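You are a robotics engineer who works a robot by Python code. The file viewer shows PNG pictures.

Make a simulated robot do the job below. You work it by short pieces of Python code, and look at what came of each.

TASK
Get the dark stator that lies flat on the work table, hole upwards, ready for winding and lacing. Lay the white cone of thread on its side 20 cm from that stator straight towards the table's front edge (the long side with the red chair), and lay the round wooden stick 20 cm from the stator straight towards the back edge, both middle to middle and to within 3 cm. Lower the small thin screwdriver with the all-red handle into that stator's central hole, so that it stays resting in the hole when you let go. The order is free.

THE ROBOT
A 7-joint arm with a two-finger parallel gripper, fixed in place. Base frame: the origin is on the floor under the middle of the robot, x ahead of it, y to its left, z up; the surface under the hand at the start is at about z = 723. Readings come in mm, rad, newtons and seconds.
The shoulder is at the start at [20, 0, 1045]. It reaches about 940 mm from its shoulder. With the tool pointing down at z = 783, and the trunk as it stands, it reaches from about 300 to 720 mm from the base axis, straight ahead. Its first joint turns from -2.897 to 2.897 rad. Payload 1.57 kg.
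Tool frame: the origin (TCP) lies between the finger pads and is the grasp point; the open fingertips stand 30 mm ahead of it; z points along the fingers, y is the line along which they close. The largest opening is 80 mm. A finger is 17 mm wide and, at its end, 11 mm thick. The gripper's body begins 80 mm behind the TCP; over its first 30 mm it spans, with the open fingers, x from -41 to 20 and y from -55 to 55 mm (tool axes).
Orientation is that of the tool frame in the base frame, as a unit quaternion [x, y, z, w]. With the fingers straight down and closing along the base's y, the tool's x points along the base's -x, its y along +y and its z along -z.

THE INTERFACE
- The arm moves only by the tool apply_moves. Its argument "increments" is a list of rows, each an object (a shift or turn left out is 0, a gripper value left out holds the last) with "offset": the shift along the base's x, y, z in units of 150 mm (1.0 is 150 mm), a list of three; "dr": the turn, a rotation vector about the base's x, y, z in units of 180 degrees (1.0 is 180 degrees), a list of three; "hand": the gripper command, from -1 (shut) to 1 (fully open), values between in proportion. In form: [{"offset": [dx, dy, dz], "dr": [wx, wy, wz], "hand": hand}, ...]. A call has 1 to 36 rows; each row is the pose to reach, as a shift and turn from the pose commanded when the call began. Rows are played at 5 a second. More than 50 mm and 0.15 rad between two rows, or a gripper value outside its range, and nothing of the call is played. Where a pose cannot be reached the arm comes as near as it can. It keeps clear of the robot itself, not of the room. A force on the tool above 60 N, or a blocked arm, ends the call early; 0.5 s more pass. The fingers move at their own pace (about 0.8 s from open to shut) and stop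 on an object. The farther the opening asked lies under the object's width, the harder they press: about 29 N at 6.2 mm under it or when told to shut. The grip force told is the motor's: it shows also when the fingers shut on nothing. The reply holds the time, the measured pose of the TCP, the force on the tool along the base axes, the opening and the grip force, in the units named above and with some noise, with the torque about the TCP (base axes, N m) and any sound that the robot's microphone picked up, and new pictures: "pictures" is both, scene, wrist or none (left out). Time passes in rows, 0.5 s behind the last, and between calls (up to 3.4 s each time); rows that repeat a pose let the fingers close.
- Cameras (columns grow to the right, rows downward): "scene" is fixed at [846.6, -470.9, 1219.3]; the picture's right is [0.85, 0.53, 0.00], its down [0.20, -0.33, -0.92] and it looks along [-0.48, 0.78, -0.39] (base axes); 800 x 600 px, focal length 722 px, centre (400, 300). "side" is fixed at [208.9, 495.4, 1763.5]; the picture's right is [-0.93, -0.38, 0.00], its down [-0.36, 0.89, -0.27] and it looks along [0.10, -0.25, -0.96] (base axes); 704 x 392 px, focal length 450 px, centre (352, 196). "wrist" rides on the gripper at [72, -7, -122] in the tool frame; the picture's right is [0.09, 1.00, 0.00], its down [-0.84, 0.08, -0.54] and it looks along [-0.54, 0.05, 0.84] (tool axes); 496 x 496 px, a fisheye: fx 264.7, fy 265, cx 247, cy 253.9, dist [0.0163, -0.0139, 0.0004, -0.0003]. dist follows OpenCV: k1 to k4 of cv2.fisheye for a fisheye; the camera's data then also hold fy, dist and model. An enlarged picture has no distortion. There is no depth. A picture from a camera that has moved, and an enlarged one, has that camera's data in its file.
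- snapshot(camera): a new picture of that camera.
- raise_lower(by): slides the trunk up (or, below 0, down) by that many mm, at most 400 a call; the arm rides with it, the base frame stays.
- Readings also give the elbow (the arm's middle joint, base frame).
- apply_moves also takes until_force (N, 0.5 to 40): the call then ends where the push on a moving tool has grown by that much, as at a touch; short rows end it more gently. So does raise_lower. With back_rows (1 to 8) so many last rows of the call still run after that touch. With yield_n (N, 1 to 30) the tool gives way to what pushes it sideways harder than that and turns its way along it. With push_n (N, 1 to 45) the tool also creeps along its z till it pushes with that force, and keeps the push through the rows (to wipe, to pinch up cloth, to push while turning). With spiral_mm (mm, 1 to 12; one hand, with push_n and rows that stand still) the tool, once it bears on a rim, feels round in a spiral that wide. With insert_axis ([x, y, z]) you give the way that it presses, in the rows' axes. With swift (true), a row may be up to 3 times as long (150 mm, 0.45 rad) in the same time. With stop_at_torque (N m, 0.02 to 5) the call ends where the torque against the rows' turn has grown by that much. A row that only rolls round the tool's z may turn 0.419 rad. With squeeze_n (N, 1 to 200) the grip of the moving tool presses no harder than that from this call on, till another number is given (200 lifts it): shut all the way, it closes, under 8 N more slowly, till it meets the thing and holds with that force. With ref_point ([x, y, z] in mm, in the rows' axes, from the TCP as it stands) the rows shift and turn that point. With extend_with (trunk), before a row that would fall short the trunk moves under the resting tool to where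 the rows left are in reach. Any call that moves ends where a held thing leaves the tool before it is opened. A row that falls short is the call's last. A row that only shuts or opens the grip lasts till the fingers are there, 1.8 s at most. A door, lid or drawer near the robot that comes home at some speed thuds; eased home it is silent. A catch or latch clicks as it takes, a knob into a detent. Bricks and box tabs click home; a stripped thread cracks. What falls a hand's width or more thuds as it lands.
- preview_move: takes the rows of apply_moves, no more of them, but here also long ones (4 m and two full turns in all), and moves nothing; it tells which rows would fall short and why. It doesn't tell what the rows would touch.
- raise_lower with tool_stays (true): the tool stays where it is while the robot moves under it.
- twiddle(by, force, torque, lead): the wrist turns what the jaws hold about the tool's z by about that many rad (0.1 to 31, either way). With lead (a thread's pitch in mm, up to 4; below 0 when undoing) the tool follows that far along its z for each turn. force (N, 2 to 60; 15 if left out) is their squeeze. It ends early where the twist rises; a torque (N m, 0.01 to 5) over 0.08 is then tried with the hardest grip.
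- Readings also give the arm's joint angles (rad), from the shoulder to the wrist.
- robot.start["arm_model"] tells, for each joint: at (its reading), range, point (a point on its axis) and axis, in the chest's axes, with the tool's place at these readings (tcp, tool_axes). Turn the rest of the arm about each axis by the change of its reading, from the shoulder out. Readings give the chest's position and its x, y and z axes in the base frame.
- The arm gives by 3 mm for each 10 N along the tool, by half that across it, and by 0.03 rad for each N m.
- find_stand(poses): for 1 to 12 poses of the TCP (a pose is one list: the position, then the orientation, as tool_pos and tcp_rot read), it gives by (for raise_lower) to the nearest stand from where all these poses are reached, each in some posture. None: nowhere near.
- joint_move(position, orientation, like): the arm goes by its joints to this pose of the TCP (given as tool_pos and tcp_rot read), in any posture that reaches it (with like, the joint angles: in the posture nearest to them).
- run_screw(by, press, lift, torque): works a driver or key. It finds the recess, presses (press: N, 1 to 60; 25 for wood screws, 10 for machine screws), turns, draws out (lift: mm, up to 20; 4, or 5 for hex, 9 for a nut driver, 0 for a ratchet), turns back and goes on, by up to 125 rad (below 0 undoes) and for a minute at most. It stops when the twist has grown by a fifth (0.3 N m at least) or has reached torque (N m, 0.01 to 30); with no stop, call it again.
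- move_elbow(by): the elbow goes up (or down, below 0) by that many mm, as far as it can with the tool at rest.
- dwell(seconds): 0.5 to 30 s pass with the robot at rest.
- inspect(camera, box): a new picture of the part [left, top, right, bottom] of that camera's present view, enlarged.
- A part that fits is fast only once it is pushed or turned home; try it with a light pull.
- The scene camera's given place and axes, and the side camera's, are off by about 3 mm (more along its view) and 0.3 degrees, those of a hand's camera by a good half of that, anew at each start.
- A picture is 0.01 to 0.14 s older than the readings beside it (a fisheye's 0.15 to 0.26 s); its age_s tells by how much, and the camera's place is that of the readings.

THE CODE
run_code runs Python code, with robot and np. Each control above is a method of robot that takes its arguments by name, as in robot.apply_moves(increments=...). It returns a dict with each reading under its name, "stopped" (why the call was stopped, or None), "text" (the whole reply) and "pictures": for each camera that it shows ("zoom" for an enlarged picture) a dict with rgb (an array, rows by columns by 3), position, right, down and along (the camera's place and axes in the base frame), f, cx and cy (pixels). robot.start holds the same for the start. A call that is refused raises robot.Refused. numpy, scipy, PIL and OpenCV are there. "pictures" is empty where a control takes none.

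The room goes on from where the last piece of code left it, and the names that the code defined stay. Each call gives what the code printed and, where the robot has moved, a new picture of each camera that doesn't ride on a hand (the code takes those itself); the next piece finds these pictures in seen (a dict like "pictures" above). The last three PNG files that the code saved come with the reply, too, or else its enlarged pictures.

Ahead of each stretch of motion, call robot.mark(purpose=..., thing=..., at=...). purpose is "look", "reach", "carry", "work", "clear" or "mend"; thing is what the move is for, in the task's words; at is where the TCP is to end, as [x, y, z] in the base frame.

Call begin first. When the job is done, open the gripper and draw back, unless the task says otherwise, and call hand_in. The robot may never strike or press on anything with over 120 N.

Request:
begin()

```text
The code runs in /workdir/runs/start0.
clock: 0.0
tool_pos: [329.7, 450.8, 991.3]
tcp_rot: [0.0, 1.0, 0.0, 0.0]
wrist_force: [0.4, -0.1, 0.0]
ft_torque: [0.0, 0.02, -0.01]
gripper_width: 80.0
grip_force: 0.0
joint angles: [-0.899, 0.545, 0.099, 1.473, -0.058, 1.126, 1.011]
elbow: [151.4, 171.4, 1337.2]
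trunk travel left (down, up): [-60.0, 55.0]
chest position: [-0.5, -0.1, 1043.7]
chest axes: [[1.0, 0.0, 0.0], [0.0, 1.0, 0.0], [0.0, 0.0, 1.0]]
at 0 s; pictures: scene, side
```

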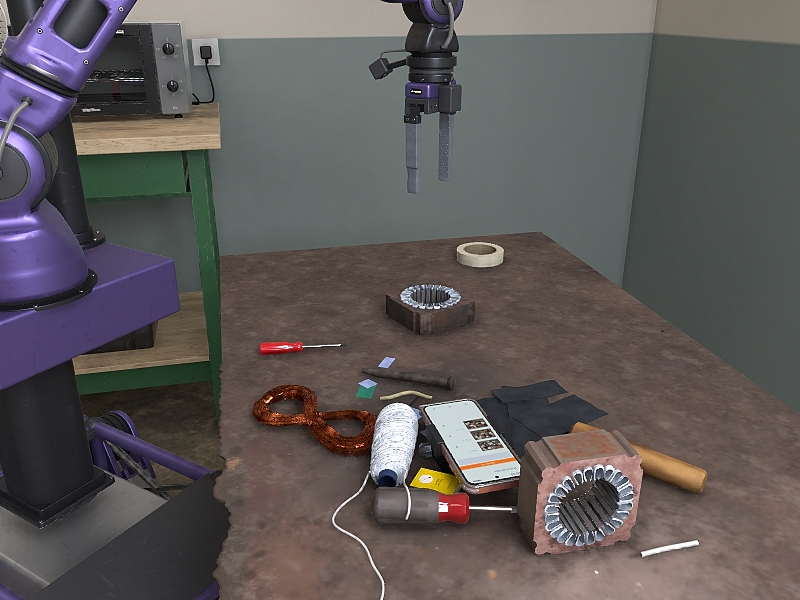

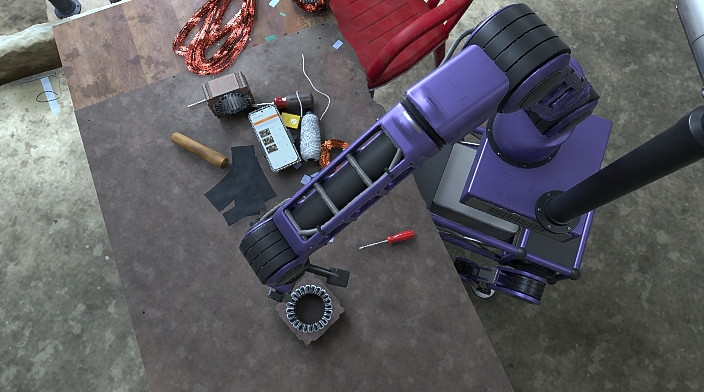

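```python
from PIL import Image
import json
print({k:v for k,v in robot.start.items() if k!='pictures'})
P=robot.start['pictures']
for k,v in P.items():
    print(k,{a:b for a,b in v.items() if a!='rgb'})
def save(p,name):
    Image.fromarray(np.asarray(p['rgb']).astype(np.uint8)).save(name)
def insp(cam,box,name):
    r=robot.inspect(camera=cam,box=box)
    p=r['pictures']['zoom']; save(p,name); print(name,p['rgb'].shape,{a:b for a,b in p.items() if a!='rgb'})
    return p
z1=insp('scene',[230,260,530,485],'z1.png')
z2=insp('side',[150,50,370,230],'z2.png')
z3=insp('side',[250,200,450,360],'z3.png')
```

```text
{'stopped': None, 'text': 'clock: 0.0\ntool_pos: [329.7, 450.8, 991.3]\ntcp_rot: [0.0, 1.0, 0.0, 0.0]\nwrist_force: [0.4, -0.1, 0.0]\nft_torque: [0.0, 0.02, -0.01]\ngripper_width: 80.0\ngrip_force: 0.0\njoint angles: [-0.899, 0.545, 0.099, 1.473, -0.058, 1.126, 1.011]\nelbow: [151.4, 171.4, 1337.2]\ntrunk travel left (down, up): [-60.0, 55.0]\nchest position: [-0.5, -0.1, 1043.7]\nchest axes: [[1.0, 0.0, 0.0], [0.0, 1.0, 0.0], [0.0, 0.0, 1.0]]', 'clock': 0.0, 'tool_pos': [329.7, 450.8, 991.3], 'tcp_rot': [0.0, 1.0, 0.0, 0.0], 'wrist_force': [0.4, -0.1, 0.0], 'ft_torque': [0.0, 0.02, -0.01], 'gripper_width': 80.0, 'grip_force': 0.0, 'joint angles': [-0.899, 0.545, 0.099, 1.473, -0.058, 1.126, 1.011], 'elbow': [151.4, 171.4, 1337.2], 'trunk travel left (down, up)': [-60.0, 55.0], 'chest position': [-0.5, -0.1, 1043.7], 'chest axes': [[1.0, 0.0, 0.0], [0.0, 1.0, 0.0], [0.0, 0.0, 1.0]], 'arm_model': {'at': [-0.89919, 0.54507, 0.10018, 1.47323, -0.05742, 1.12609, 1.00985], 'range': [[-2.86234, 2.86234], [-1.46608, 2.05949], [-2.56563, 2.56563], [0.03491, 2.56563], [-2.86234, 2.86234], [-2.00713, 2.00713], [-3.00197, 3.00197]], 'point': [[20.0, 0.0, -150.0], [20.0, 0.0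, 0.0], [54.8, 43.8, 92.3], [152.4, 172.3, 289.3], [216.2, 269.9, 273.5], [330.5, 451.8, 171.1], [330.5, 451.9, 101.1]], 'axis': [[0.0, 0.0, -1.0], [-0.7828, 0.6222, 0.0], [0.3226, 0.4059, 0.8551], [-0.8321, 0.5521, 0.0519], [0.4803, 0.7643, -0.4302], [-0.8467, 0.5321, 0.0], [0.0, 0.0001, -1.0]], 'slides': [False, False, False, False, False, False, False], 'tcp': [330.5, 451.9, -53.9], 'tool_axes': [[-1.0, 0.0, 0.0], [0.0, 1.0, 0.0001], [0.0, 0.0001, -1.0]]}}
scene {'position': array([ 846.6, -470.9, 1219.3]), 'right': array([0.8508, 0.5255, 0.    ]), 'down': array([ 0.2039, -0.3301, -0.9216]), 'along': array([-0.4843,  0.7841, -0.388 ]), 'f': 721.5, 'cx': 400.0, 'cy': 300.0, 'age_s': 0.096}
wrist {'position': array([ 258.8,  446.7, 1112.4]), 'right': array([-0.0922,  0.9958,  0.0014]), 'down': array([0.8379, 0.0768, 0.5404]), 'along': array([ 0.538 ,  0.0509, -0.8414]), 'f': 264.7, 'cx': 247.0, 'cy': 253.9, 'fy': 265.0, 'dist': array([ 0.0163, -0.0139,  0.0004, -0.0003]), 'model': 'fisheye', 'age_s': 0.185}
side {'position': array([ 208.9,  495.4, 1763.5]), 'right': array([-0.9267, -0.3759,  0.    ]), 'down': array([-0.3619,  0.8923, -0.2697]), 'along': array([ 0.1014, -0.2499, -0.9629]), 'f': 450.0, 'cx': 352.0, 'cy': 196.0, 'age_s': 0.057}
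z1.png (600, 800, 3) {'position': array([ 846.6, -470.9, 1219.3]), 'right': array([0.8508, 0.5255, 0.    ]), 'down': array([ 0.2039, -0.3301, -0.9216]), 'along': array([-0.4843,  0.7841, -0.388 ]), 'f': 1924.1, 'cx': 453.3, 'cy': 106.7, 'age_s': 0.096}
z2.png (392, 704, 3) {'position': array([ 208.9,  495.4, 1763.5]), 'right': array([-0.9267, -0.3759,  0.    ]), 'down': array([-0.3619,  0.8923, -0.2697]), 'along': array([ 0.1014, -0.2499, -0.9629]), 'f': 979.9, 'cx': 552.4, 'cy': 318.0, 'age_s': 0.057}
z3.png (392, 704, 3) {'position': array([ 208.9,  495.4, 1763.5]), 'right': array([-0.9267, -0.3759,  0.    ]), 'down': array([-0.3619,  0.8923, -0.2697]), 'along': array([ 0.1014, -0.2499, -0.9629]), 'f': 1102.4, 'cx': 356.9, 'cy': -9.8, 'age_s': 0.057}
at 0 s; pictures: z1.png, z2.png, z3.png
```

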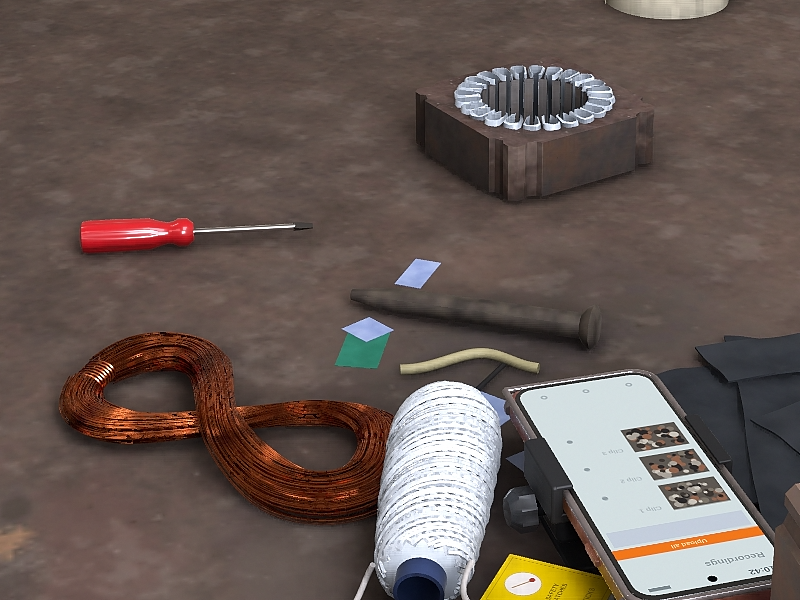

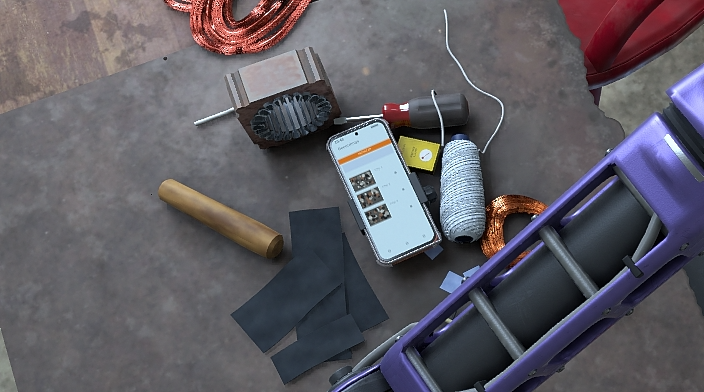

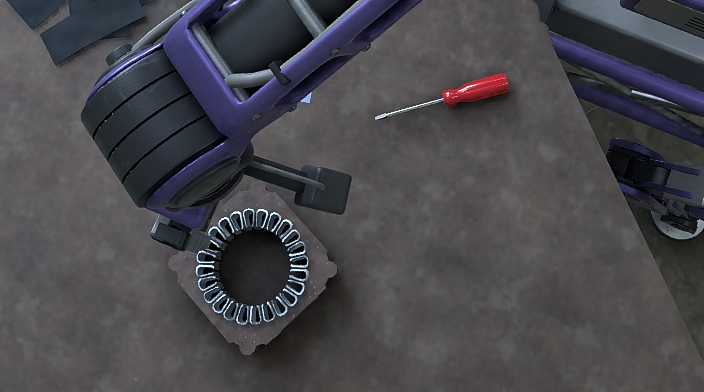

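```python
import cv2
from scipy.spatial.transform import Rotation as R
def ray(p,u,v):
    if p.get('model')=='fisheye':
        K=np.array([[p['f'],0,p['cx']],[0,p['fy'],p['cy']],[0,0,1.]])
        x,y=cv2.fisheye.undistortPoints(np.array([[[u,v]]],float),K,np.array(p['dist'],float))[0,0]
    else:
        x=(u-p['cx'])/p['f']; y=(v-p['cy'])/p.get('fy',p['f'])
    d=np.array(p['along'])+x*np.array(p['right'])+y*np.array(p['down'])
    return np.array(p['position'],float),d/np.linalg.norm(d)
def onz(p,u,v,z):
    o,d=ray(p,u,v); return o+d*(z-o[2])/d[2]
def tri(*obs):
    A=np.zeros((3,3));b=np.zeros(3);rs=[]
    for p,u,v in obs:
        o,d=ray(p,u,v); M=np.eye(3)-np.outer(d,d);A+=M;b+=M@o;rs.append((o,M))
    x=np.linalg.solve(A,b)
    return x.round(1),[round(float(np.linalg.norm(M@(x-o))),1) for o,M in rs]
def proj(p,X):
    X=np.atleast_2d(np.array(X,float))-np.array(p['position'])
    c=np.stack([X@np.array(p['right']),X@np.array(p['down']),X@np.array(p['along'])],1)
    if p.get('model')=='fisheye':
        K=np.array([[p['f'],0,p['cx']],[0,p['fy'],p['cy']],[0,0,1.]])
        return cv2.fisheye.projectPoints(c[None],np.zeros(3),np.zeros(3),K,np.array(p['dist'],float))[0][0]
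    return np.stack([p['cx']+p['f']*c[:,0]/c[:,2],p['cy']+p.get('fy',p['f'])*c[:,1]/c[:,2]],1)
np.set_printoptions(precision=2,suppress=True)
S=P['scene'];D=P['side'];W=P['wrist']
print('sd tip',tri((z1,313,226),(z3,375,118)))
print('sd butt',tri((z1,81,237),(z3,508,82)))
print('sd neck',tri((z1,194,231),(z3,444,99)))
print('stator top',tri((z1,534,96),(z3,252,266)))
for uv in [(220,256),(220,400),(541,232),(800,440)]: print('scene',uv,onz(S,*uv,723))
for uv in [(511,390),(440,235),(383,115),(331,8),(151,390),(76,112),(53,25)]: print('side',uv,onz(D,*uv,723))
Image.fromarray(W['rgb']).resize((992,992),Image.LANCZOS).save('w.png')
Image.fromarray(D['rgb']).resize((1408,784),Image.LANCZOS).save('d.png')
z4=insp('scene',[300,380,500,600],'z4.png')
```

```text
sd tip (array([254.4, 335.4, 724.7]), [0.9, 0.9])
sd butt (array([149.3, 255.2, 724.1]), [1.0, 1.0])
sd neck (array([200.3, 293.8, 724.9]), [0.9, 0.9])
stator top (array([304.9, 503.9, 757.6]), [0.8, 0.8])
scene (220, 256) [-213.91  535.96  723.  ]
scene (220, 400) [203.49 113.46 723.  ]
scene (541, 232) [ 290.79 1041.87  723.  ]
scene (800, 440) [870.2  414.64 723.  ]
side (511, 390) [-159.46  497.29  723.  ]
side (440, 235) [ 91.6  235.79 723.  ]
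side (383, 115) [325.77  -1.22 723.  ]
side (331, 8) [ 570.95 -245.17  723.  ]
side (151, 390) [555.33 787.24 723.  ]
side (76, 112) [1049.61  283.42  723.  ]
side (53, 25) [1242.44   85.19  723.  ]
z4.png (600, 800, 3) {'position': array([ 846.6, -470.9, 1219.3]), 'right': array([0.85, 0.53, 0.  ]), 'down': array([ 0.2 , -0.33, -0.92]), 'along': array([-0.48,  0.78, -0.39]), 'f': 1967.8, 'cx': 400.0, 'cy': -218.2, 'age_s': 0.096}
at 0 s; pictures: w.png, d.png, z4.png
```

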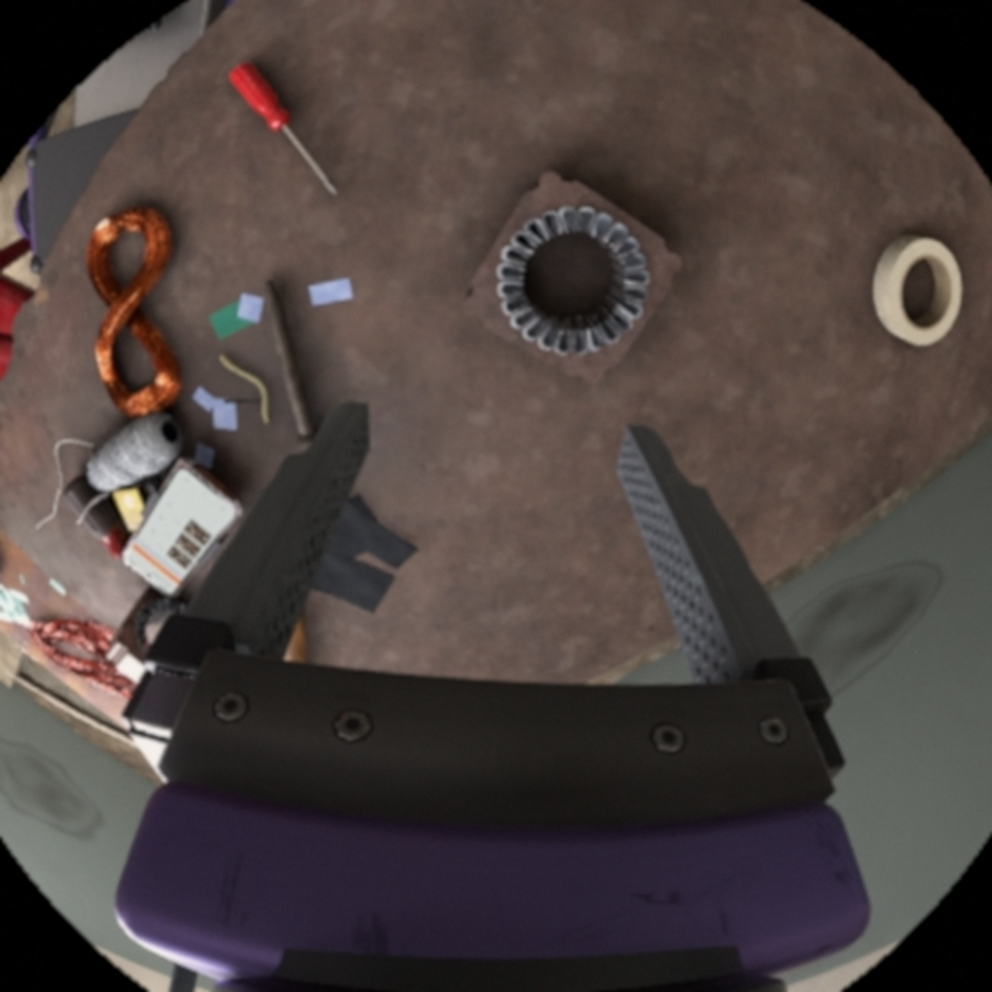

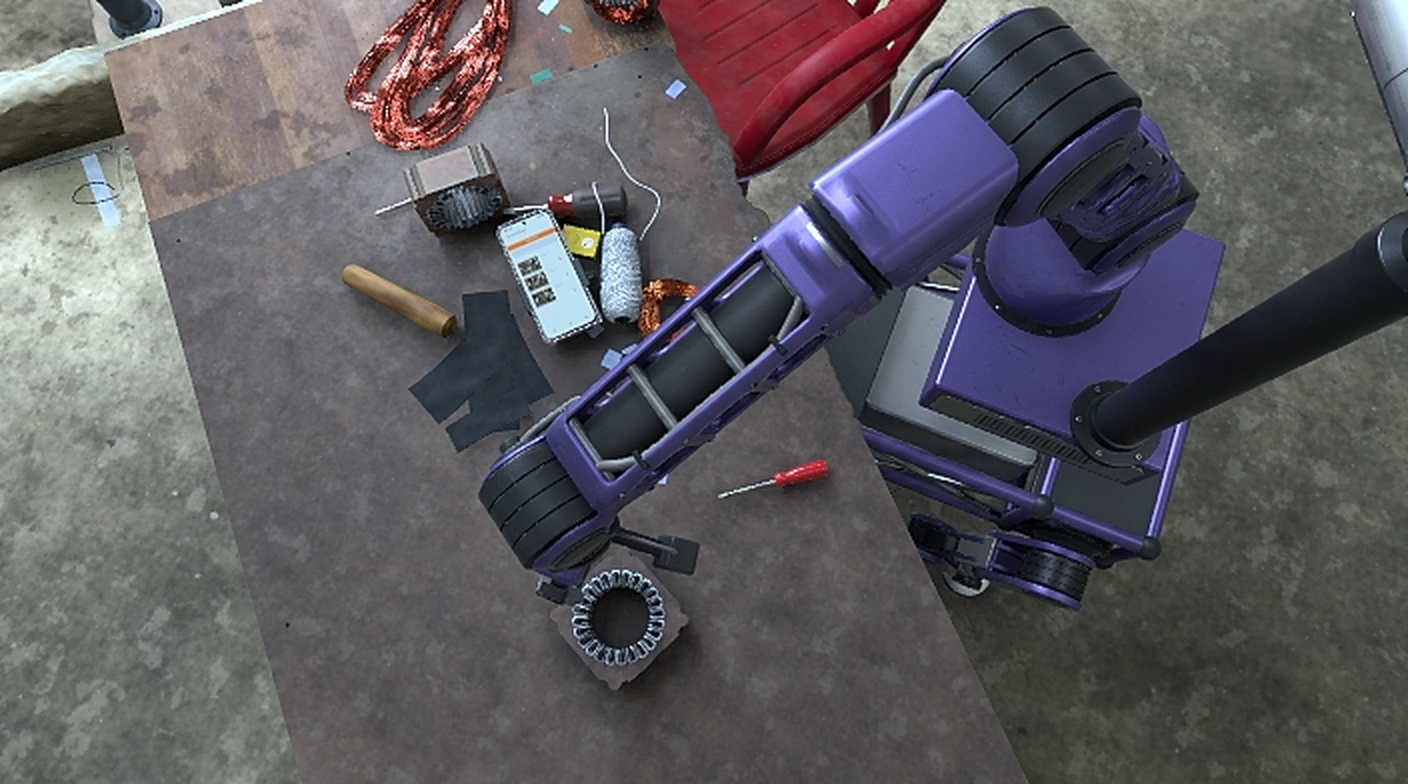

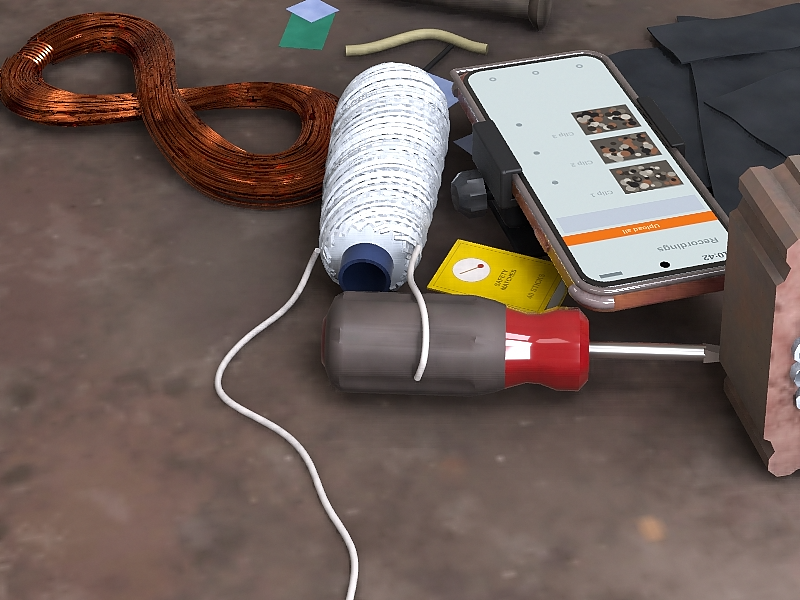

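```python
def insp(cam,box,name):
    r=robot.inspect(camera=cam,box=box)
    p=r['pictures']['zoom']; save(p,name); print(name,p['rgb'].shape,p['f'],p['cx'],p['cy'])
    return p
st_s=insp('scene',[365,260,498,360],'a.png')
st_d=insp('side',[245,272,375,346],'b.png')
st_w=insp('wrist',[225,78,349,202],'c.png')
print({a:b for a,b in st_w.items() if a!='rgb'})
```

```text
a.png (600, 800, 3) 4329.1 211.0 240.0
b.png (392, 704, 3) 2383.6 574.5 -402.6
c.png (496, 496, 3) 787.7 96.7 652.4
{'position': array([ 258.8,  446.7, 1112.4]), 'right': array([-0.09,  1.  ,  0.  ]), 'down': array([0.84, 0.08, 0.54]), 'along': array([ 0.54,  0.05, -0.84]), 'f': 787.7, 'cx': 96.7, 'cy': 652.4, 'age_s': 0.185}
at 0 s; pictures: a.png, b.png, c.png
```

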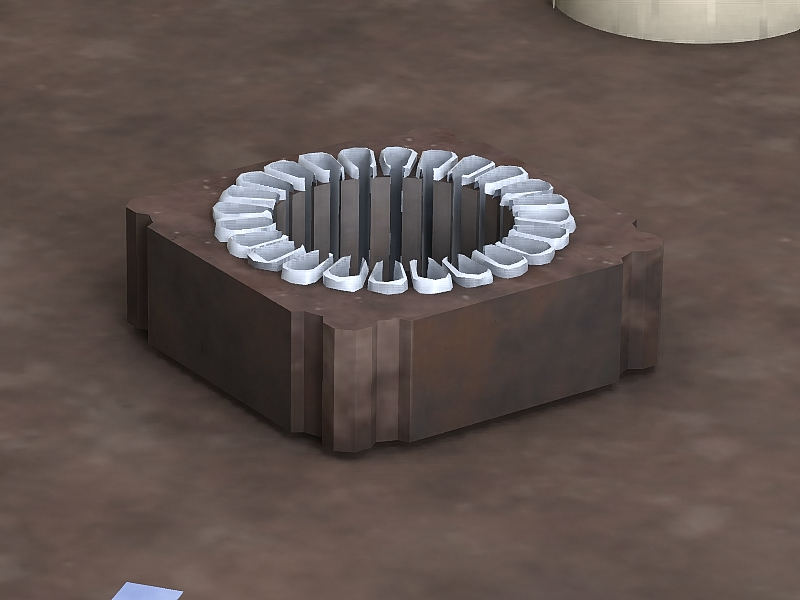

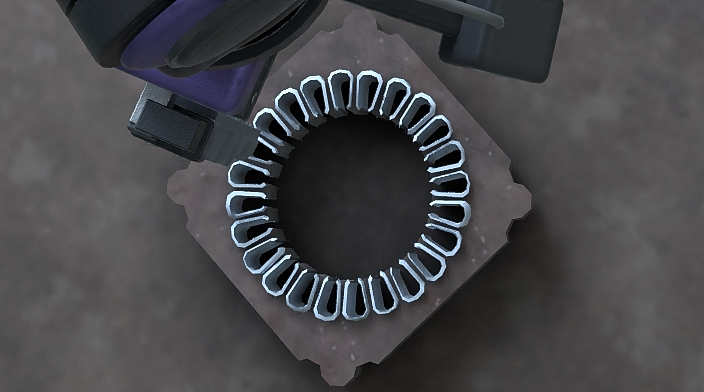

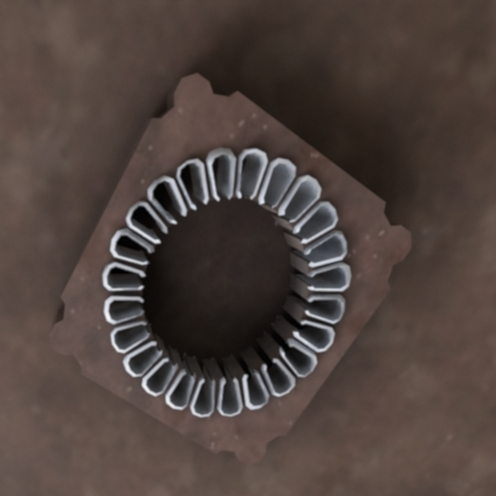

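```python
sd_s=insp('scene',[240,300,373,400],'a.png')
sd_d=insp('side',[328,207,445,272],'b.png')
sd_w=insp('wrist',[95,20,190,115],'c.png')
```

```text
a.png (600, 800, 3) 4329.1 961.0 0.0
b.png (392, 704, 3) 2707.4 144.4 -65.7
c.png (496, 496, 3) 562.6 584.0 825.3
at 0 s; pictures: a.png, b.png, c.png
```

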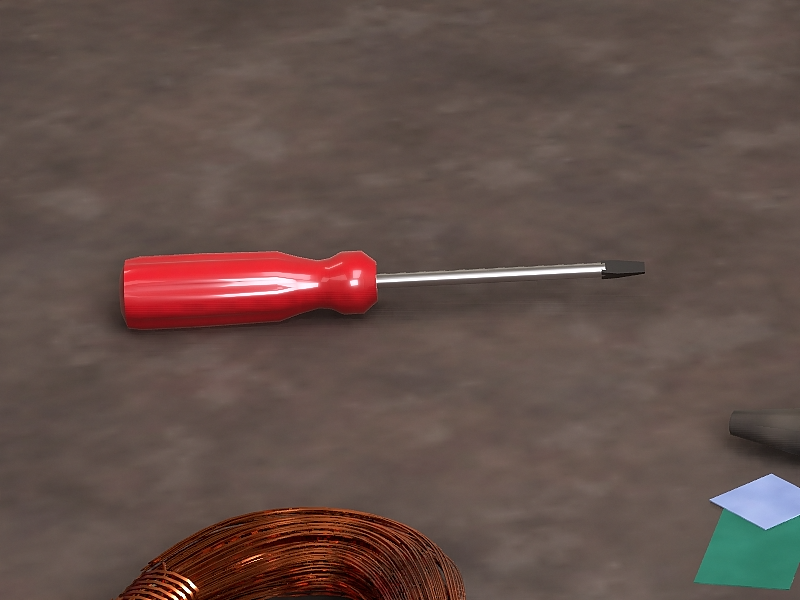

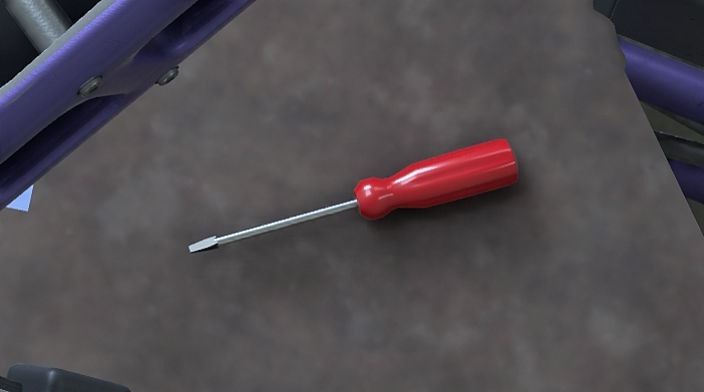

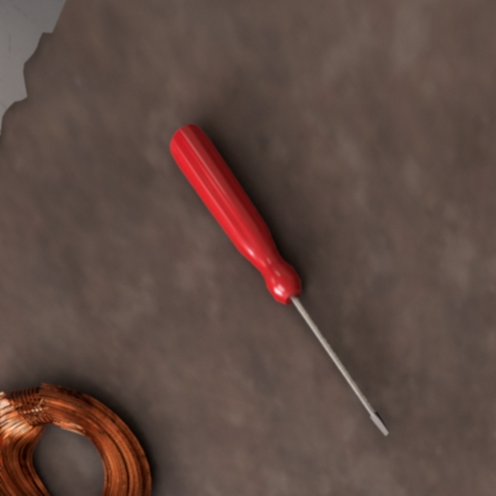

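```python
co_s=insp('scene',[320,395,480,530],'a.png')
co_d=insp('side',[245,85,375,175],'b.png')
co_w=insp('wrist',[15,180,125,290],'c.png')
```

```text
a.png (600, 800, 3) 3206.8 400.0 -422.2
b.png (392, 704, 3) 1959.8 534.9 483.5
c.png (496, 496, 3) 665.1 825.5 317.0
at 0 s; pictures: a.png, b.png, c.png
```

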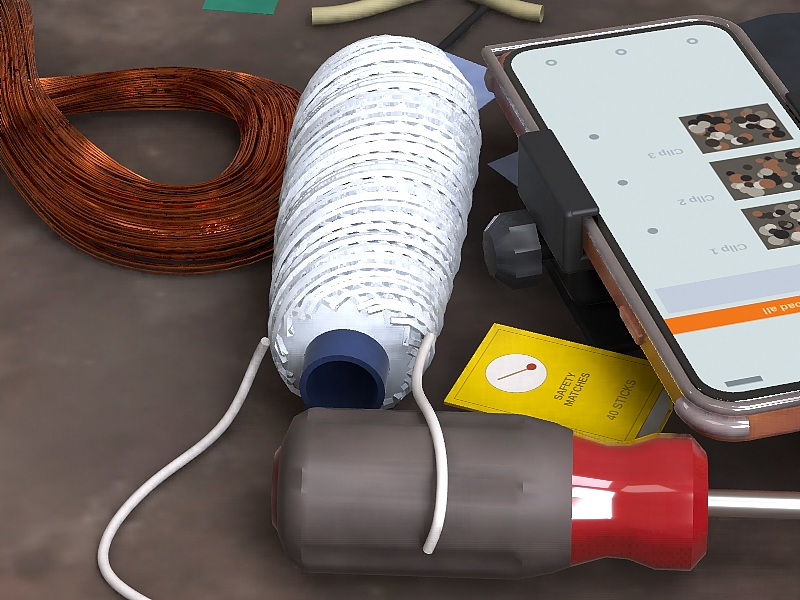

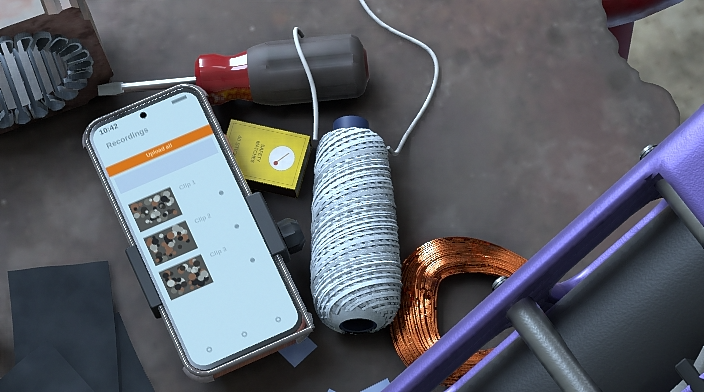

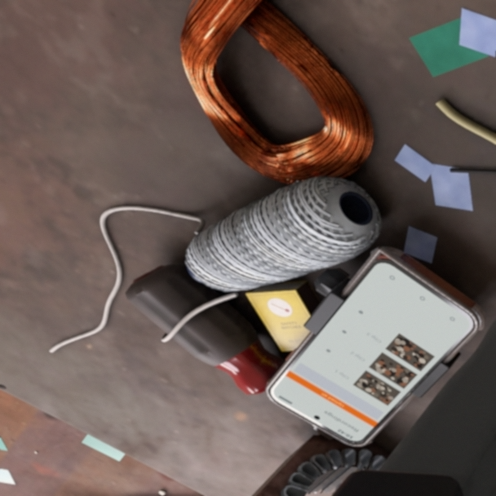

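```python
wk_s=insp('scene',[560,400,720,520],'a.png')
wk_d=insp('side',[145,118,262,183],'b.png')
pp_w=insp('wrist',[90,125,195,230],'c.png')
```

```text
a.png (600, 800, 3) 3607.6 -800.0 -500.0
b.png (392, 704, 3) 2707.4 1245.5 469.8
c.png (496, 496, 3) 917.7 678.7 568.2
at 0 s; pictures: a.png, b.png, c.png
```

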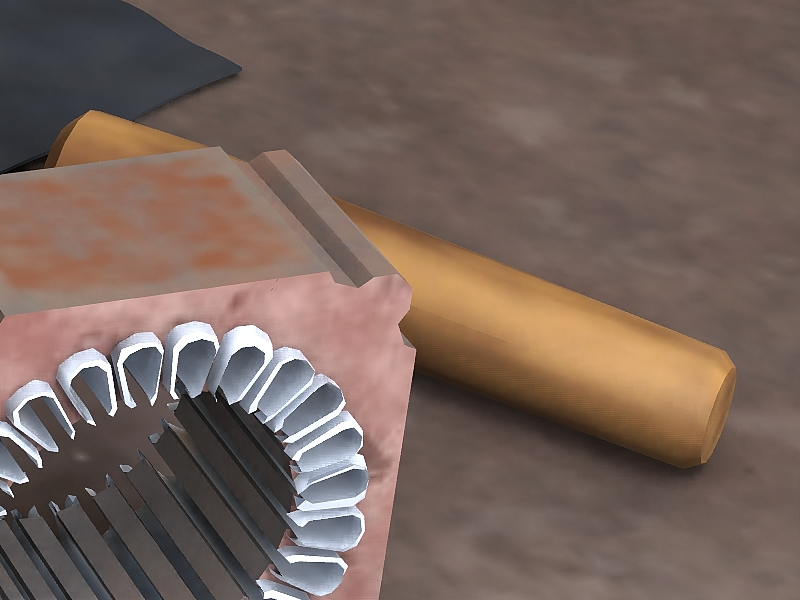

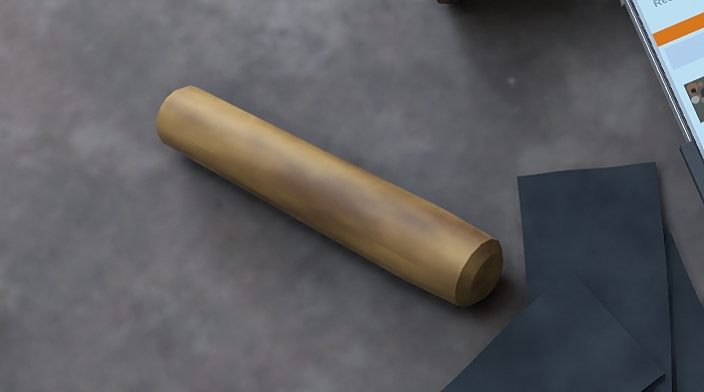

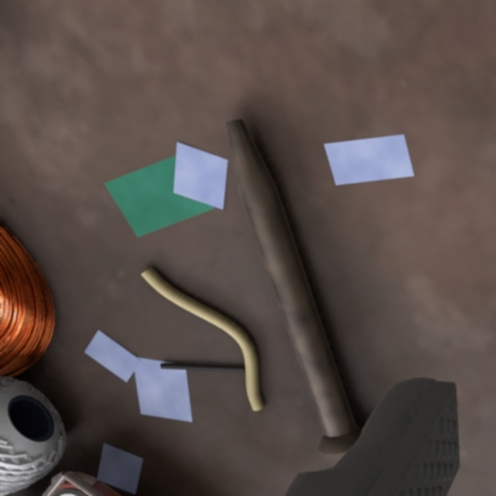

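```python
pp_s=insp('scene',[335,330,468,430],'a.png')
from scipy.optimize import least_squares
F={
'sd_tip':[('s',sd_s,645,267),('d',sd_d,189.5,249.5),('w',sd_w,387,434)],
'sd_neck':[('s',sd_s,377,280),('d',sd_d,357,203.5),('w',sd_w,293,297)],
'sd_blade':[('s',sd_s,604,270),('d',sd_d,217,241.5),('w',sd_w,373.5,414)],
'st_c1':[('s',st_s,345,328),('w',st_w,54,343)],
'st_near_top':[('d',st_d,361,11),('w',st_w,54,343)],
'st_r':[('d',st_d,531,203),('w',st_w,192,75)],
'st_b':[('d',st_d,338,385),('w',st_w,410,240)],
'st_l':[('d',st_d,167,187),('w',st_w,252,462)],
'green1':[('s',sd_s,695,581),('w',pp_w,105,184)],
'blue1':[('s',sd_s,710,500),('w',pp_w,177,141)],
'blue2':[('s',sd_s,772,474),('w',pp_w,228,160)],
'blue3':[('s',sd_s,767,530),('w',pp_w,173.5,192)],
'blueA':[('s',st_s,128,582),('w',pp_w,404,134.5),('d',sd_d,28,211)],
'blueB':[('s',st_s,183,591),('w',pp_w,414.5,176)],
'thr_short_end':[('s',co_s,429,551),('d',co_d,296,29),('w',co_w,165,340)],
'thr_long_start':[('s',co_s,265,341),('d',co_d,396,152),('w',co_w,198,219)],
'match_dot':[('s',co_s,531,367),('d',co_d,275.5,164),('w',co_w,286,308)],
'phone_cam':[('s',z4,665,264.5),('d',co_d,142.5,115),('w',co_w,318,417.5)],
'phone_b1':[('s',co_s,551,62.5),('d',co_d,278,319.5)],
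'phone_b3':[('s',co_s,692,41),('d',co_d,209,349.5)],
'rubber':[('s',wk_s,241,68),('d',z2,230.5,316)],
}
F['st_near_top'].append(F.pop('st_c1')[0])
for k,o in F.items(): print(k,tri(*[x[1:] for x in o]))
def adj(p,c):
    q=dict(p); Rr=R.from_rotvec(c[3:6])
    q['position']=np.array(p['position'])+c[:3]
    for a in('right','down','along'): q[a]=Rr.apply(p[a])
    return q
names=list(F)
def res(x):
    C={'s':x[0:6],'d':x[6:12],'w':x[12:18]};r=[]
    for i,k in enumerate(names):
        X=x[18+3*i:21+3*i]
        for c,p,u,v in F[k]: r+=list((proj(adj(p,C[c]),X)[0]-[u,v])/(1.2 if c!='w' else .8))
    for c,s in(('s',1),('d',1),('w',.6)):
        r+=list(C[c][:3]/(3*s))+list(C[c][3:]/(np.radians(.25)*s))
    return np.array(r)
x0=np.r_[np.zeros(18),np.concatenate([tri(*[x[1:] for x in F[k]])[0] for k in names])]
sol=least_squares(res,x0,loss='soft_l1',x_scale=np.r_[[1,1,1,.002,.002,.002]*3,np.ones(3*len(names))])
x=sol.x;C={'s':x[0:6],'d':x[6:12],'w':x[12:18]}
for c in C: print(c,C[c][:3],np.degrees(C[c][3:]))
for i,k in enumerate(names): print(k,tri(*[(adj(p,C[c]),u,v) for c,p,u,v in F[k]]))
```

```text
a.png (600, 800, 3) 4329.1 391.0 -180.0
sd_tip (array([254.4, 335.4, 725.1]), [0.9, 1.0, 0.6])
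sd_neck (array([200.7, 293.7, 725.1]), [1.2, 1.7, 1.0])
sd_blade (array([245.9, 328.7, 724.9]), [0.6, 0.7, 0.5])
st_near_top (array([330.2, 434.5, 755.8]), [0.3, 1.4, 1.2])
st_r (array([234.3, 479.4, 762.7]), [0.2, 0.2])
st_b (array([278.8, 573.7, 761.6]), [0.4, 0.4])
st_l (array([374.9, 529.9, 757.7]), [0.4, 0.4])
green1 (array([348.4, 223.1, 717.7]), [1.0, 1.0])
blue1 (array([329.8, 255.3, 717.7]), [0.7, 0.7])
blue2 (array([334.9, 273.8, 717.3]), [0.9, 0.9])
blue3 (array([349.2, 250.3, 718. ]), [0.6, 0.6])
blueA (array([319.2, 344.5, 717.2]), [0.7, 0.7, 0.3])
blueB (array([334. , 347.3, 717.4]), [0.9, 0.9])
thr_short_end (array([550.4,  26.3, 740.3]), [3.0, 2.8, 4.6])
thr_long_start (array([466.5,  75.8, 732.2]), [2.3, 1.5, 1.0])
match_dot (array([528.3, 106.2, 729.8]), [0.3, 1.0, 1.0])
phone_cam (array([603.8, 116.9, 753.2]), [0.3, 1.8, 1.9])
phone_b1 (array([481.1, 199.7, 753.3]), [0.2, 0.2])
phone_b3 (array([509. , 229.9, 753.5]), [0.4, 0.4])
rubber (array([651.6, 356.8, 719.2]), [1.5, 1.5])
s [-0.05  1.7  -0.8 ] [ 0.06  0.14 -0.08]
d [ 0.25 -0.15  3.47] [-0.03  0.01  0.27]
w [-0.07 -0.5  -0.57] [-0.04 -0.09 -0.09]
sd_tip (array([255.3, 335.5, 728.2]), [0.0, 0.3, 0.2])
sd_neck (array([201.9, 293.9, 728.3]), [0.4, 0.6, 0.3])
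sd_blade (array([246.9, 328.8, 728. ]), [0.3, 0.1, 0.2])
st_near_top (array([330.8, 434.3, 758.4]), [0.4, 0.4, 0.0])
st_r (array([234.6, 478.7, 760.1]), [0.1, 0.1])
st_b (array([279.2, 573.8, 758.4]), [0.0, 0.0])
st_l (array([376.3, 529.9, 754.2]), [0.0, 0.0])
green1 (array([348.6, 224. , 720.1]), [0.3, 0.3])
blue1 (array([330.2, 256.1, 720.2]), [0.0, 0.0])
blue2 (array([335.3, 274.6, 719.9]), [0.1, 0.1])
blue3 (array([349.5, 251.1, 720.4]), [0.1, 0.1])
blueA (array([319.9, 344.6, 720. ]), [0.2, 0.1, 0.1])
blueB (array([334.6, 347.6, 720.1]), [0.1, 0.1])
thr_short_end (array([551.2,  26.6, 742.4]), [2.8, 1.7, 2.7])
thr_long_start (array([467.3,  76.2, 734.5]), [2.7, 1.5, 2.7])
match_dot (array([529. , 106.5, 731.9]), [0.3, 0.7, 0.9])
phone_cam (array([604.5, 117.1, 755.1]), [0.1, 0.4, 0.4])
phone_b1 (array([482.5, 199.9, 756. ]), [0.0, 0.0])
phone_b3 (array([510.3, 230.2, 756. ]), [0.1, 0.1])
rubber (array([652.4, 357.7, 721.1]), [1.0, 1.0])
at 0 s; pictures: a.png
```

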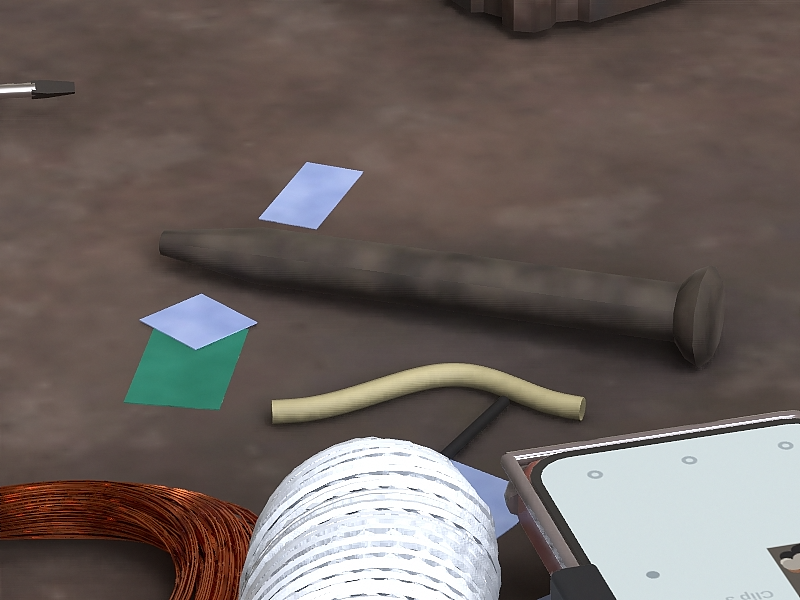

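```python
A=lambda p,c:adj(p,C[c])
fg=insp('scene',[360,100,500,205],'a.png')
d=A(st_d,'d');s=A(st_s,'s');w=A(st_w,'w')
def circ(pts):
    pts=np.array(pts)[:,:2];M=np.c_[2*pts,np.ones(len(pts))];k=np.linalg.lstsq(M,(pts**2).sum(1),rcond=None)[0]
    return k[:2],np.sqrt(k[2]+k[0]**2+k[1]**2)
print('hole side',circ([onz(d,*uv,761) for uv in[(352,112),(431,205),(349,279),(267,193),(408,135),(404,259),(291,137),(291,256)]]))
print('hole wrist',circ([onz(w,*uv,761) for uv in[(232,198),(309,290),(218,377),(145,290),(165,231),(287,221),(283,352),(158,350)]]))
print('corner bottom',onz(s,345,452,724),onz(s,345,328,758))
print('butt',tri((A(sd_s,'s'),123,294),(A(sd_d,'d'),514,159),(A(sd_w,'w'),181,136)))
# stick
print('stick far',tri((A(wk_s,'s'),720,414),(A(wk_d,'d'),173,112)))
print('stick near',onz(A(wk_d,'d'),485,275,735), proj(A(wk_s,'s'),onz(A(wk_d,'d'),485,275,735)))
print('stick width',np.linalg.norm(onz(A(wk_d,'d'),340,160,735)-onz(A(wk_d,'d'),308,222,735)))
# cone
print('cone small end',tri((A(co_s,'s'),342,393),(A(co_d,'d'),350,124)))
print('cone big end',tri((A(co_w,'w'),357,208),(A(co_d,'d'),357,325)))
for n,uv,z in [('coneL',(311,270),745),('coneR',(401,268),745),('coneLm',(312,200),743),('coneRm',(395,198),743),('coneLs',(316,155),741),('coneRs',(388,152),741),('knob',(304,236),740),('knob a',(297,220),740),('knob b',(298,253),740),('box1',(310,137),732),('box2',(296,188),732),('coil',(402,268),730),('coil2',(425,240),730),('coil3',(460,236),730),('phonecorner',(313,325),755)]:
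    print(n,onz(A(co_d,'d'),*uv,z))
print('knob',tri((A(co_s,'s'),490,250),(A(co_d,'d'),302,233)))
for nm,pts in [('front',[(511,390),(440,235),(331,8)]),('back',[(151,390),(76,112),(53,25)])]:
    q=np.array([onz(A(D,'d'),*uv,720) for uv in pts]);e=q[-1]-q[0];print(nm,np.degrees(np.arctan2(e[1],e[0])))
```

```text
a.png (600, 800, 3) 4123.0 228.6 1142.9
hole side (array([304.67, 504.13]), np.float64(33.60174792022248))
hole wrist (array([304.97, 503.77]), np.float64(34.04538246185374))
corner bottom [332.85 431.44 724.  ] [330.39 434.99 758.  ]
butt (array([151.7, 254.1, 728.4]), [0.2, 0.8, 0.8])
stick far (array([787.4, 253.3, 732.1]), [1.0, 1.0])
stick near [634.1  268.59 735.  ] [[ 58.01 165.5 ]]
stick width 29.018866886200584
cone small end (array([498.5,  69. , 736.3]), [0.6, 0.6])
cone big end (array([444.2, 182.1, 742.3]), [0.2, 0.2])
coneL [480.6  162.91 745.  ]
coneR [434.57 142.68 745.  ]
coneLm [497.94 123.31 743.  ]
coneRm [455.02 104.32 743.  ]
coneLs [507.76  96.33 741.  ]
coneRs [470.51  78.99 741.  ]
knob [493.98 144.02 740.  ]
knob a [501.63 136.63 740.  ]
knob b [492.88 154.7  740.  ]
box1 [518.2   83.81 732.  ]
box2 [512.56 116.01 732.  ]
coil [437.36 137.29 730.  ]
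coil2 [432.03 116.62 730.  ]
coil3 [414.56 106.78 730.  ]
phonecorner [463.71 195.27 755.  ]
knob (array([497.4, 141. , 734.7]), [0.1, 0.1])
front -45.19846352311099
back -45.33539463614037
at 0 s; pictures: a.png
```

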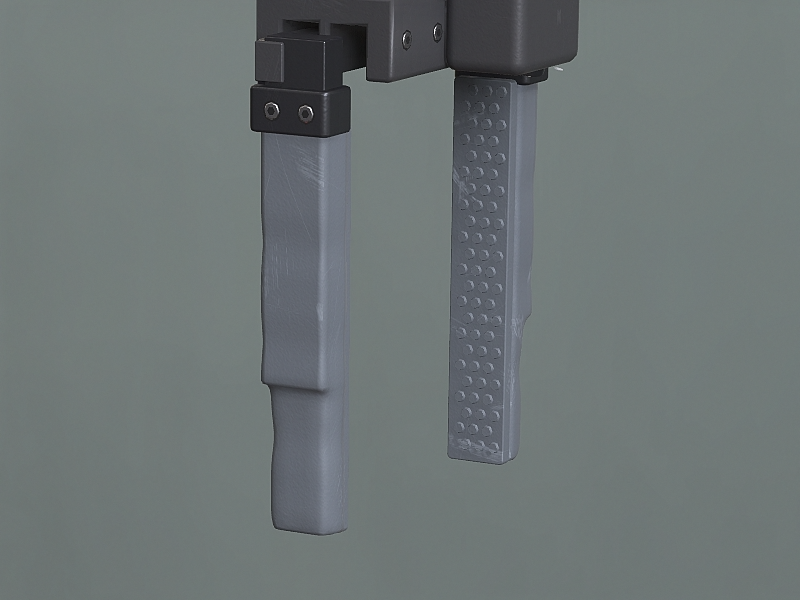

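```python
for X in [(321.2,490.8,961.3),(338.2,490.8,961.3),(321.2,399.8,961.3),(338.2,399.8,961.3),(338.2,410.8,961.3)]:
    print(X,proj(fg,X),proj(A(fg,'s'),X))
from scipy.spatial.transform import Slerp
R0=R.from_quat([0,1,0,0])
def ori(yaw,lean=0,lean_dir=None):
    # yaw: heading of the tool's -x (0 = start). lean>0: fingers point towards lean_dir (default yaw)
    ld=np.radians(yaw if lean_dir is None else lean_dir)
    ax=np.array([np.sin(ld),-np.cos(ld),0])
    return R.from_rotvec(ax*np.radians(lean))*R.from_euler('z',yaw,degrees=True)*R0
print(ori(0,30).apply([0,0,1]))
cmd={'p':np.array(robot.start['tool_pos']),'r':R0,'h':1.0}
hand=lambda w:float(np.clip(w/40-1,-1,1))
def path(wps,step=40,rstep=0.13,start=None,smooth=True,ease=True):
    # wps: list of (pos,rot,hand); returns absolute rows, corners rounded
    st=start or cmd
    pts=[(np.array(st['p'],float),st['r'],st['h'])]+[(np.array(p,float),r,h) for p,r,h in wps]
    dense=[]
    for (p0,r0,h0),(p1,r1,h1) in zip(pts[:-1],pts[1:]):
        c=max(np.linalg.norm(p1-p0)/step,(r1*r0.inv()).magnitude()/rstep,0.05)
        n=max(1,int(round(c*20)));sl=Slerp([0,1],R.concatenate([r0,r1]))
        for t in np.arange(n)/n: dense.append(np.r_[p0+(p1-p0)*t,(sl(t)*st['r'].inv()).as_rotvec(),h0+(h1-h0)*t])
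    dense.append(np.r_[pts[-1][0],(pts[-1][1]*st['r'].inv()).as_rotvec(),pts[-1][2]]);dense=np.array(dense)
    if smooth and len(wps)>1:
        N=len(dense);dense=np.array([dense[i-k:i+k+1].mean(0) for i in range(N) for k in [min(16,i,N-1-i)]])
    L=(len(dense)-1)/20;n=max(1,int(np.ceil(L+(1.0 if ease and L>1.5 else 0))))
    wts=np.ones(n)
    if ease and L>1.5: wts[0]=wts[-1]=.5
    ts=np.cumsum(wts)/wts.sum()*(len(dense)-1)
    out=[]
    for t in ts:
        v=np.array([np.interp(t,np.arange(len(dense)),dense[:,j]) for j in range(7)])
        out.append((v[:3],R.from_rotvec(v[3:6])*st['r'],v[6]))
    return out
def rows(ab):
    return [{'offset':((p-cmd['p'])/150).tolist(),'dr':((r*cmd['r'].inv()).as_rotvec()/np.pi).tolist(),'hand':float(np.clip(h,-1,1))} for p,r,h in ab]
def play(ab,**kw):
    global last
    last=robot.apply_moves(increments=rows(ab),**kw)
    if last['stopped']: cmd.update(p=np.array(last['tool_pos']),r=R.from_quat(last['tcp_rot']),h=ab[-1][2])
    else: cmd.update(p=ab[-1][0],r=ab[-1][1],h=ab[-1][2])
    print(last['text']);print('stopped',last['stopped'],'cmd',cmd['p'],'rot err deg',np.degrees((R.from_quat(last['tcp_rot'])*cmd['r'].inv()).as_rotvec()))
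    return last
def prev(ab):
    print(robot.preview_move(increments=rows(ab))['text'])
ST=np.array([304.9,504.0]);ZT=720.5
butt=np.array([151.7,254.1,729.5]);tip=np.array([255.3,335.5,729.3]);u=(tip-butt)/np.linalg.norm(tip-butt);yaw_sd=np.degrees(np.arctan2(u[1],u[0]));print(yaw_sd,np.linalg.norm(tip-butt))
for lean in(-20,-30,-40):
    rg=ori(yaw_sd,lean);pg=butt+u*42-rg.apply([0,0,26])
    print(lean,pg);prev([(pg+[0,0,80],rg,0),(pg,rg,0),(pg+[0,0,100],rg,0),(np.r_[ST,790],ori(yaw_sd,30),0)])
```

```text
(321.2, 490.8, 961.3) [[445.65 448.14]] [[438.44 455.48]]
(338.2, 490.8, 961.3) [[501.47 455.93]] [[494.31 463.16]]
(321.2, 399.8, 961.3) [[270.51 519.75]] [[263.02 527.34]]
(338.2, 399.8, 961.3) [[328.79 528.65]] [[321.37 536.14]]
(338.2, 410.8, 961.3) [[350.93 519.33]] [[343.54 526.78]]
[ 0.5   0.   -0.87]
38.15722658736905 131.7534060280796
-20 [191.72 285.54 753.87]
every row is in reach
-30 [194.95 288.08 751.95]
every row is in reach
-40 [197.87 290.37 749.35]
every row is in reach
at 0 s; pictures: scene, side
```

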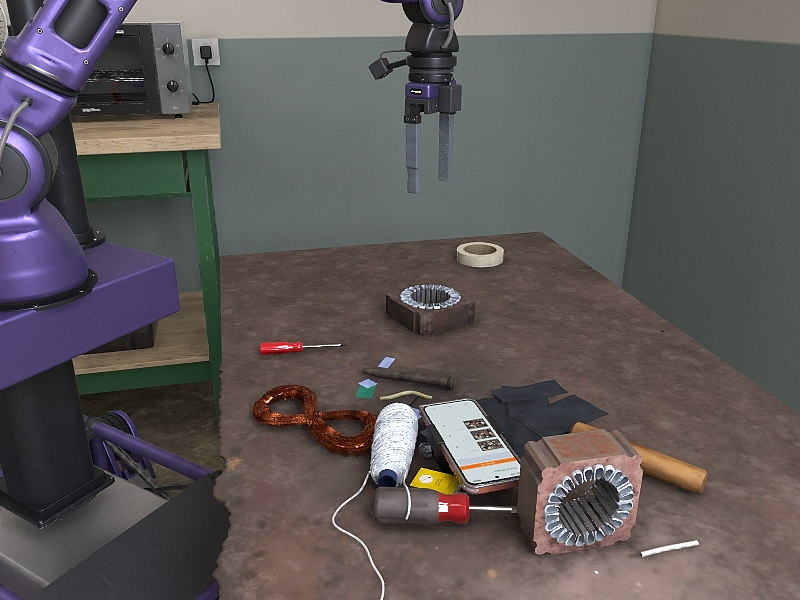

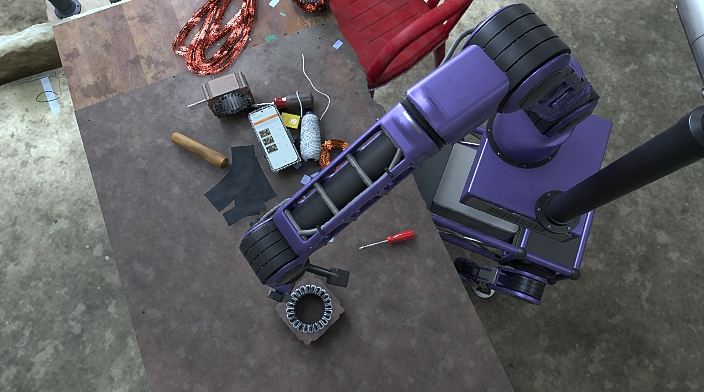

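```python
K=[('s',fg,(321.2,490.8,961.3),(447.5,457)),('s',fg,(338.2,490.8,961.3),(502,464)),('s',fg,(321.2,399.8,961.3),(270,528)),('s',fg,(338.2,410.8,961.3),(349,528))]
def res2(x):
    Cc={'s':x[0:6],'d':x[6:12],'w':x[12:18]}
    return np.r_[res(x),np.concatenate([(proj(adj(p,Cc[c]),X)[0]-uv)/2.5 for c,p,X,uv in K])]
sol=least_squares(res2,sol.x,loss='soft_l1',x_scale=np.r_[[1,1,1,.002,.002,.002]*3,np.ones(3*len(names))])
x=sol.x;C={'s':x[0:6],'d':x[6:12],'w':x[12:18]}
for c in C: print(c,C[c][:3],np.degrees(C[c][3:]))
for k in ['sd_tip','sd_neck','green1','blueA','st_near_top','rubber','match_dot']: print(k,tri(*[(adj(p,C[c]),u_,v) for c,p,u_,v in F[k]]))
d=A(st_d,'d');w=A(st_w,'w')
print('hole side',circ([onz(d,*uv,761) for uv in[(352,112),(431,205),(349,279),(267,193),(408,135),(404,259),(291,137),(291,256)]]))
print('hole wrist',circ([onz(w,*uv,761) for uv in[(232,198),(309,290),(218,377),(145,290),(165,231),(287,221),(283,352),(158,350)]]))
print('stick far',tri((A(wk_s,'s'),720,414),(A(wk_d,'d'),173,112)),onz(A(wk_d,'d'),173,112,735))
print('stick near',onz(A(wk_d,'d'),485,275,735),'mid',onz(A(wk_d,'d'),329,193,735))
print('standing stator top corners',[onz(A(z2,'d'),*uv,828) for uv in[(225,73),(311,47),(331,85),(240,112)]])
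back=np.array([np.cos(np.radians(44.75)),np.sin(np.radians(44.75))])
T_stick=ST+200*back;T_cone=ST-200*back;print(T_stick,T_cone)
for lean in(10,15,20,25):
    rg=ori(-5.7,lean);pg=np.array([710.5,261,735])-rg.apply([0,0,21])
    rp=ori(44.75,lean);pp=np.r_[T_stick,735]-rp.apply([0,0,21])
    print(lean,pg,pp);prev([(pg+[0,0,80],rg,0),(pg,rg,0),(pg+[0,0,60],rg,0),(pp+[0,0,60],rp,0),(pp,rp,0)])
```

```text
s [-0.98  1.66 -1.  ] [ 0.11  0.09 -0.01]
d [-0.11 -0.44  3.29] [-0.07  0.06  0.32]
w [-1.02 -1.15 -0.51] [-0.08 -0.05 -0.04]
sd_tip (array([254.2, 334.6, 728.5]), [0.1, 0.3, 0.2])
sd_neck (array([200.8, 293. , 728.5]), [0.4, 0.6, 0.3])
green1 (array([347.6, 223.3, 720.4]), [0.3, 0.3])
blueA (array([318.7, 343.8, 720.4]), [0.2, 0.1, 0.1])
st_near_top (array([329.6, 433.5, 758.8]), [0.4, 0.5, 0.1])
rubber (array([650.9, 357.3, 721.6]), [1.1, 1.1])
match_dot (array([528. , 106. , 732.3]), [0.3, 0.6, 0.9])
hole side (array([303.41, 503.28]), np.float64(33.59149984973877))
hole wrist (array([303.73, 502.94]), np.float64(34.04146314570336))
stick far (array([785.9, 253.1, 732.7]), [1.2, 1.2]) [783.36 253.39 735.  ]
stick near [632.88 268.08 735.  ] mid [707.57 260.61 735.  ]
standing stator top corners [array([735.49, 132.59, 828.  ]), array([664.36,  69.31, 828.  ]), array([624.47, 102.19, 828.  ]), array([699.45, 167.53, 828.  ])]
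[446.94 644.8 ] [162.86 363.2 ]
10 [706.87 261.36 755.68] [444.35 642.24 755.68]
would fall short: row 4, 5 (row 4: the arm is stretched; short by 54.0 mm and 0.105 rad; no clear posture reaches the last pose from here; it does with the tool turned by [0.524, 0.0, 0.07] rad about the base axes; with extend_with the robot looks for a place from which the rows are in reach)
15 [705.09 261.54 755.28] [443.08 640.98 755.28]
every row is in reach
20 [703.35 261.71 754.73] [441.84 639.75 754.73]
every row is in reach
25 [701.67 261.88 754.03] [440.63 638.55 754.03]
every row is in reach
at 0 s; pictures: scene, side
```

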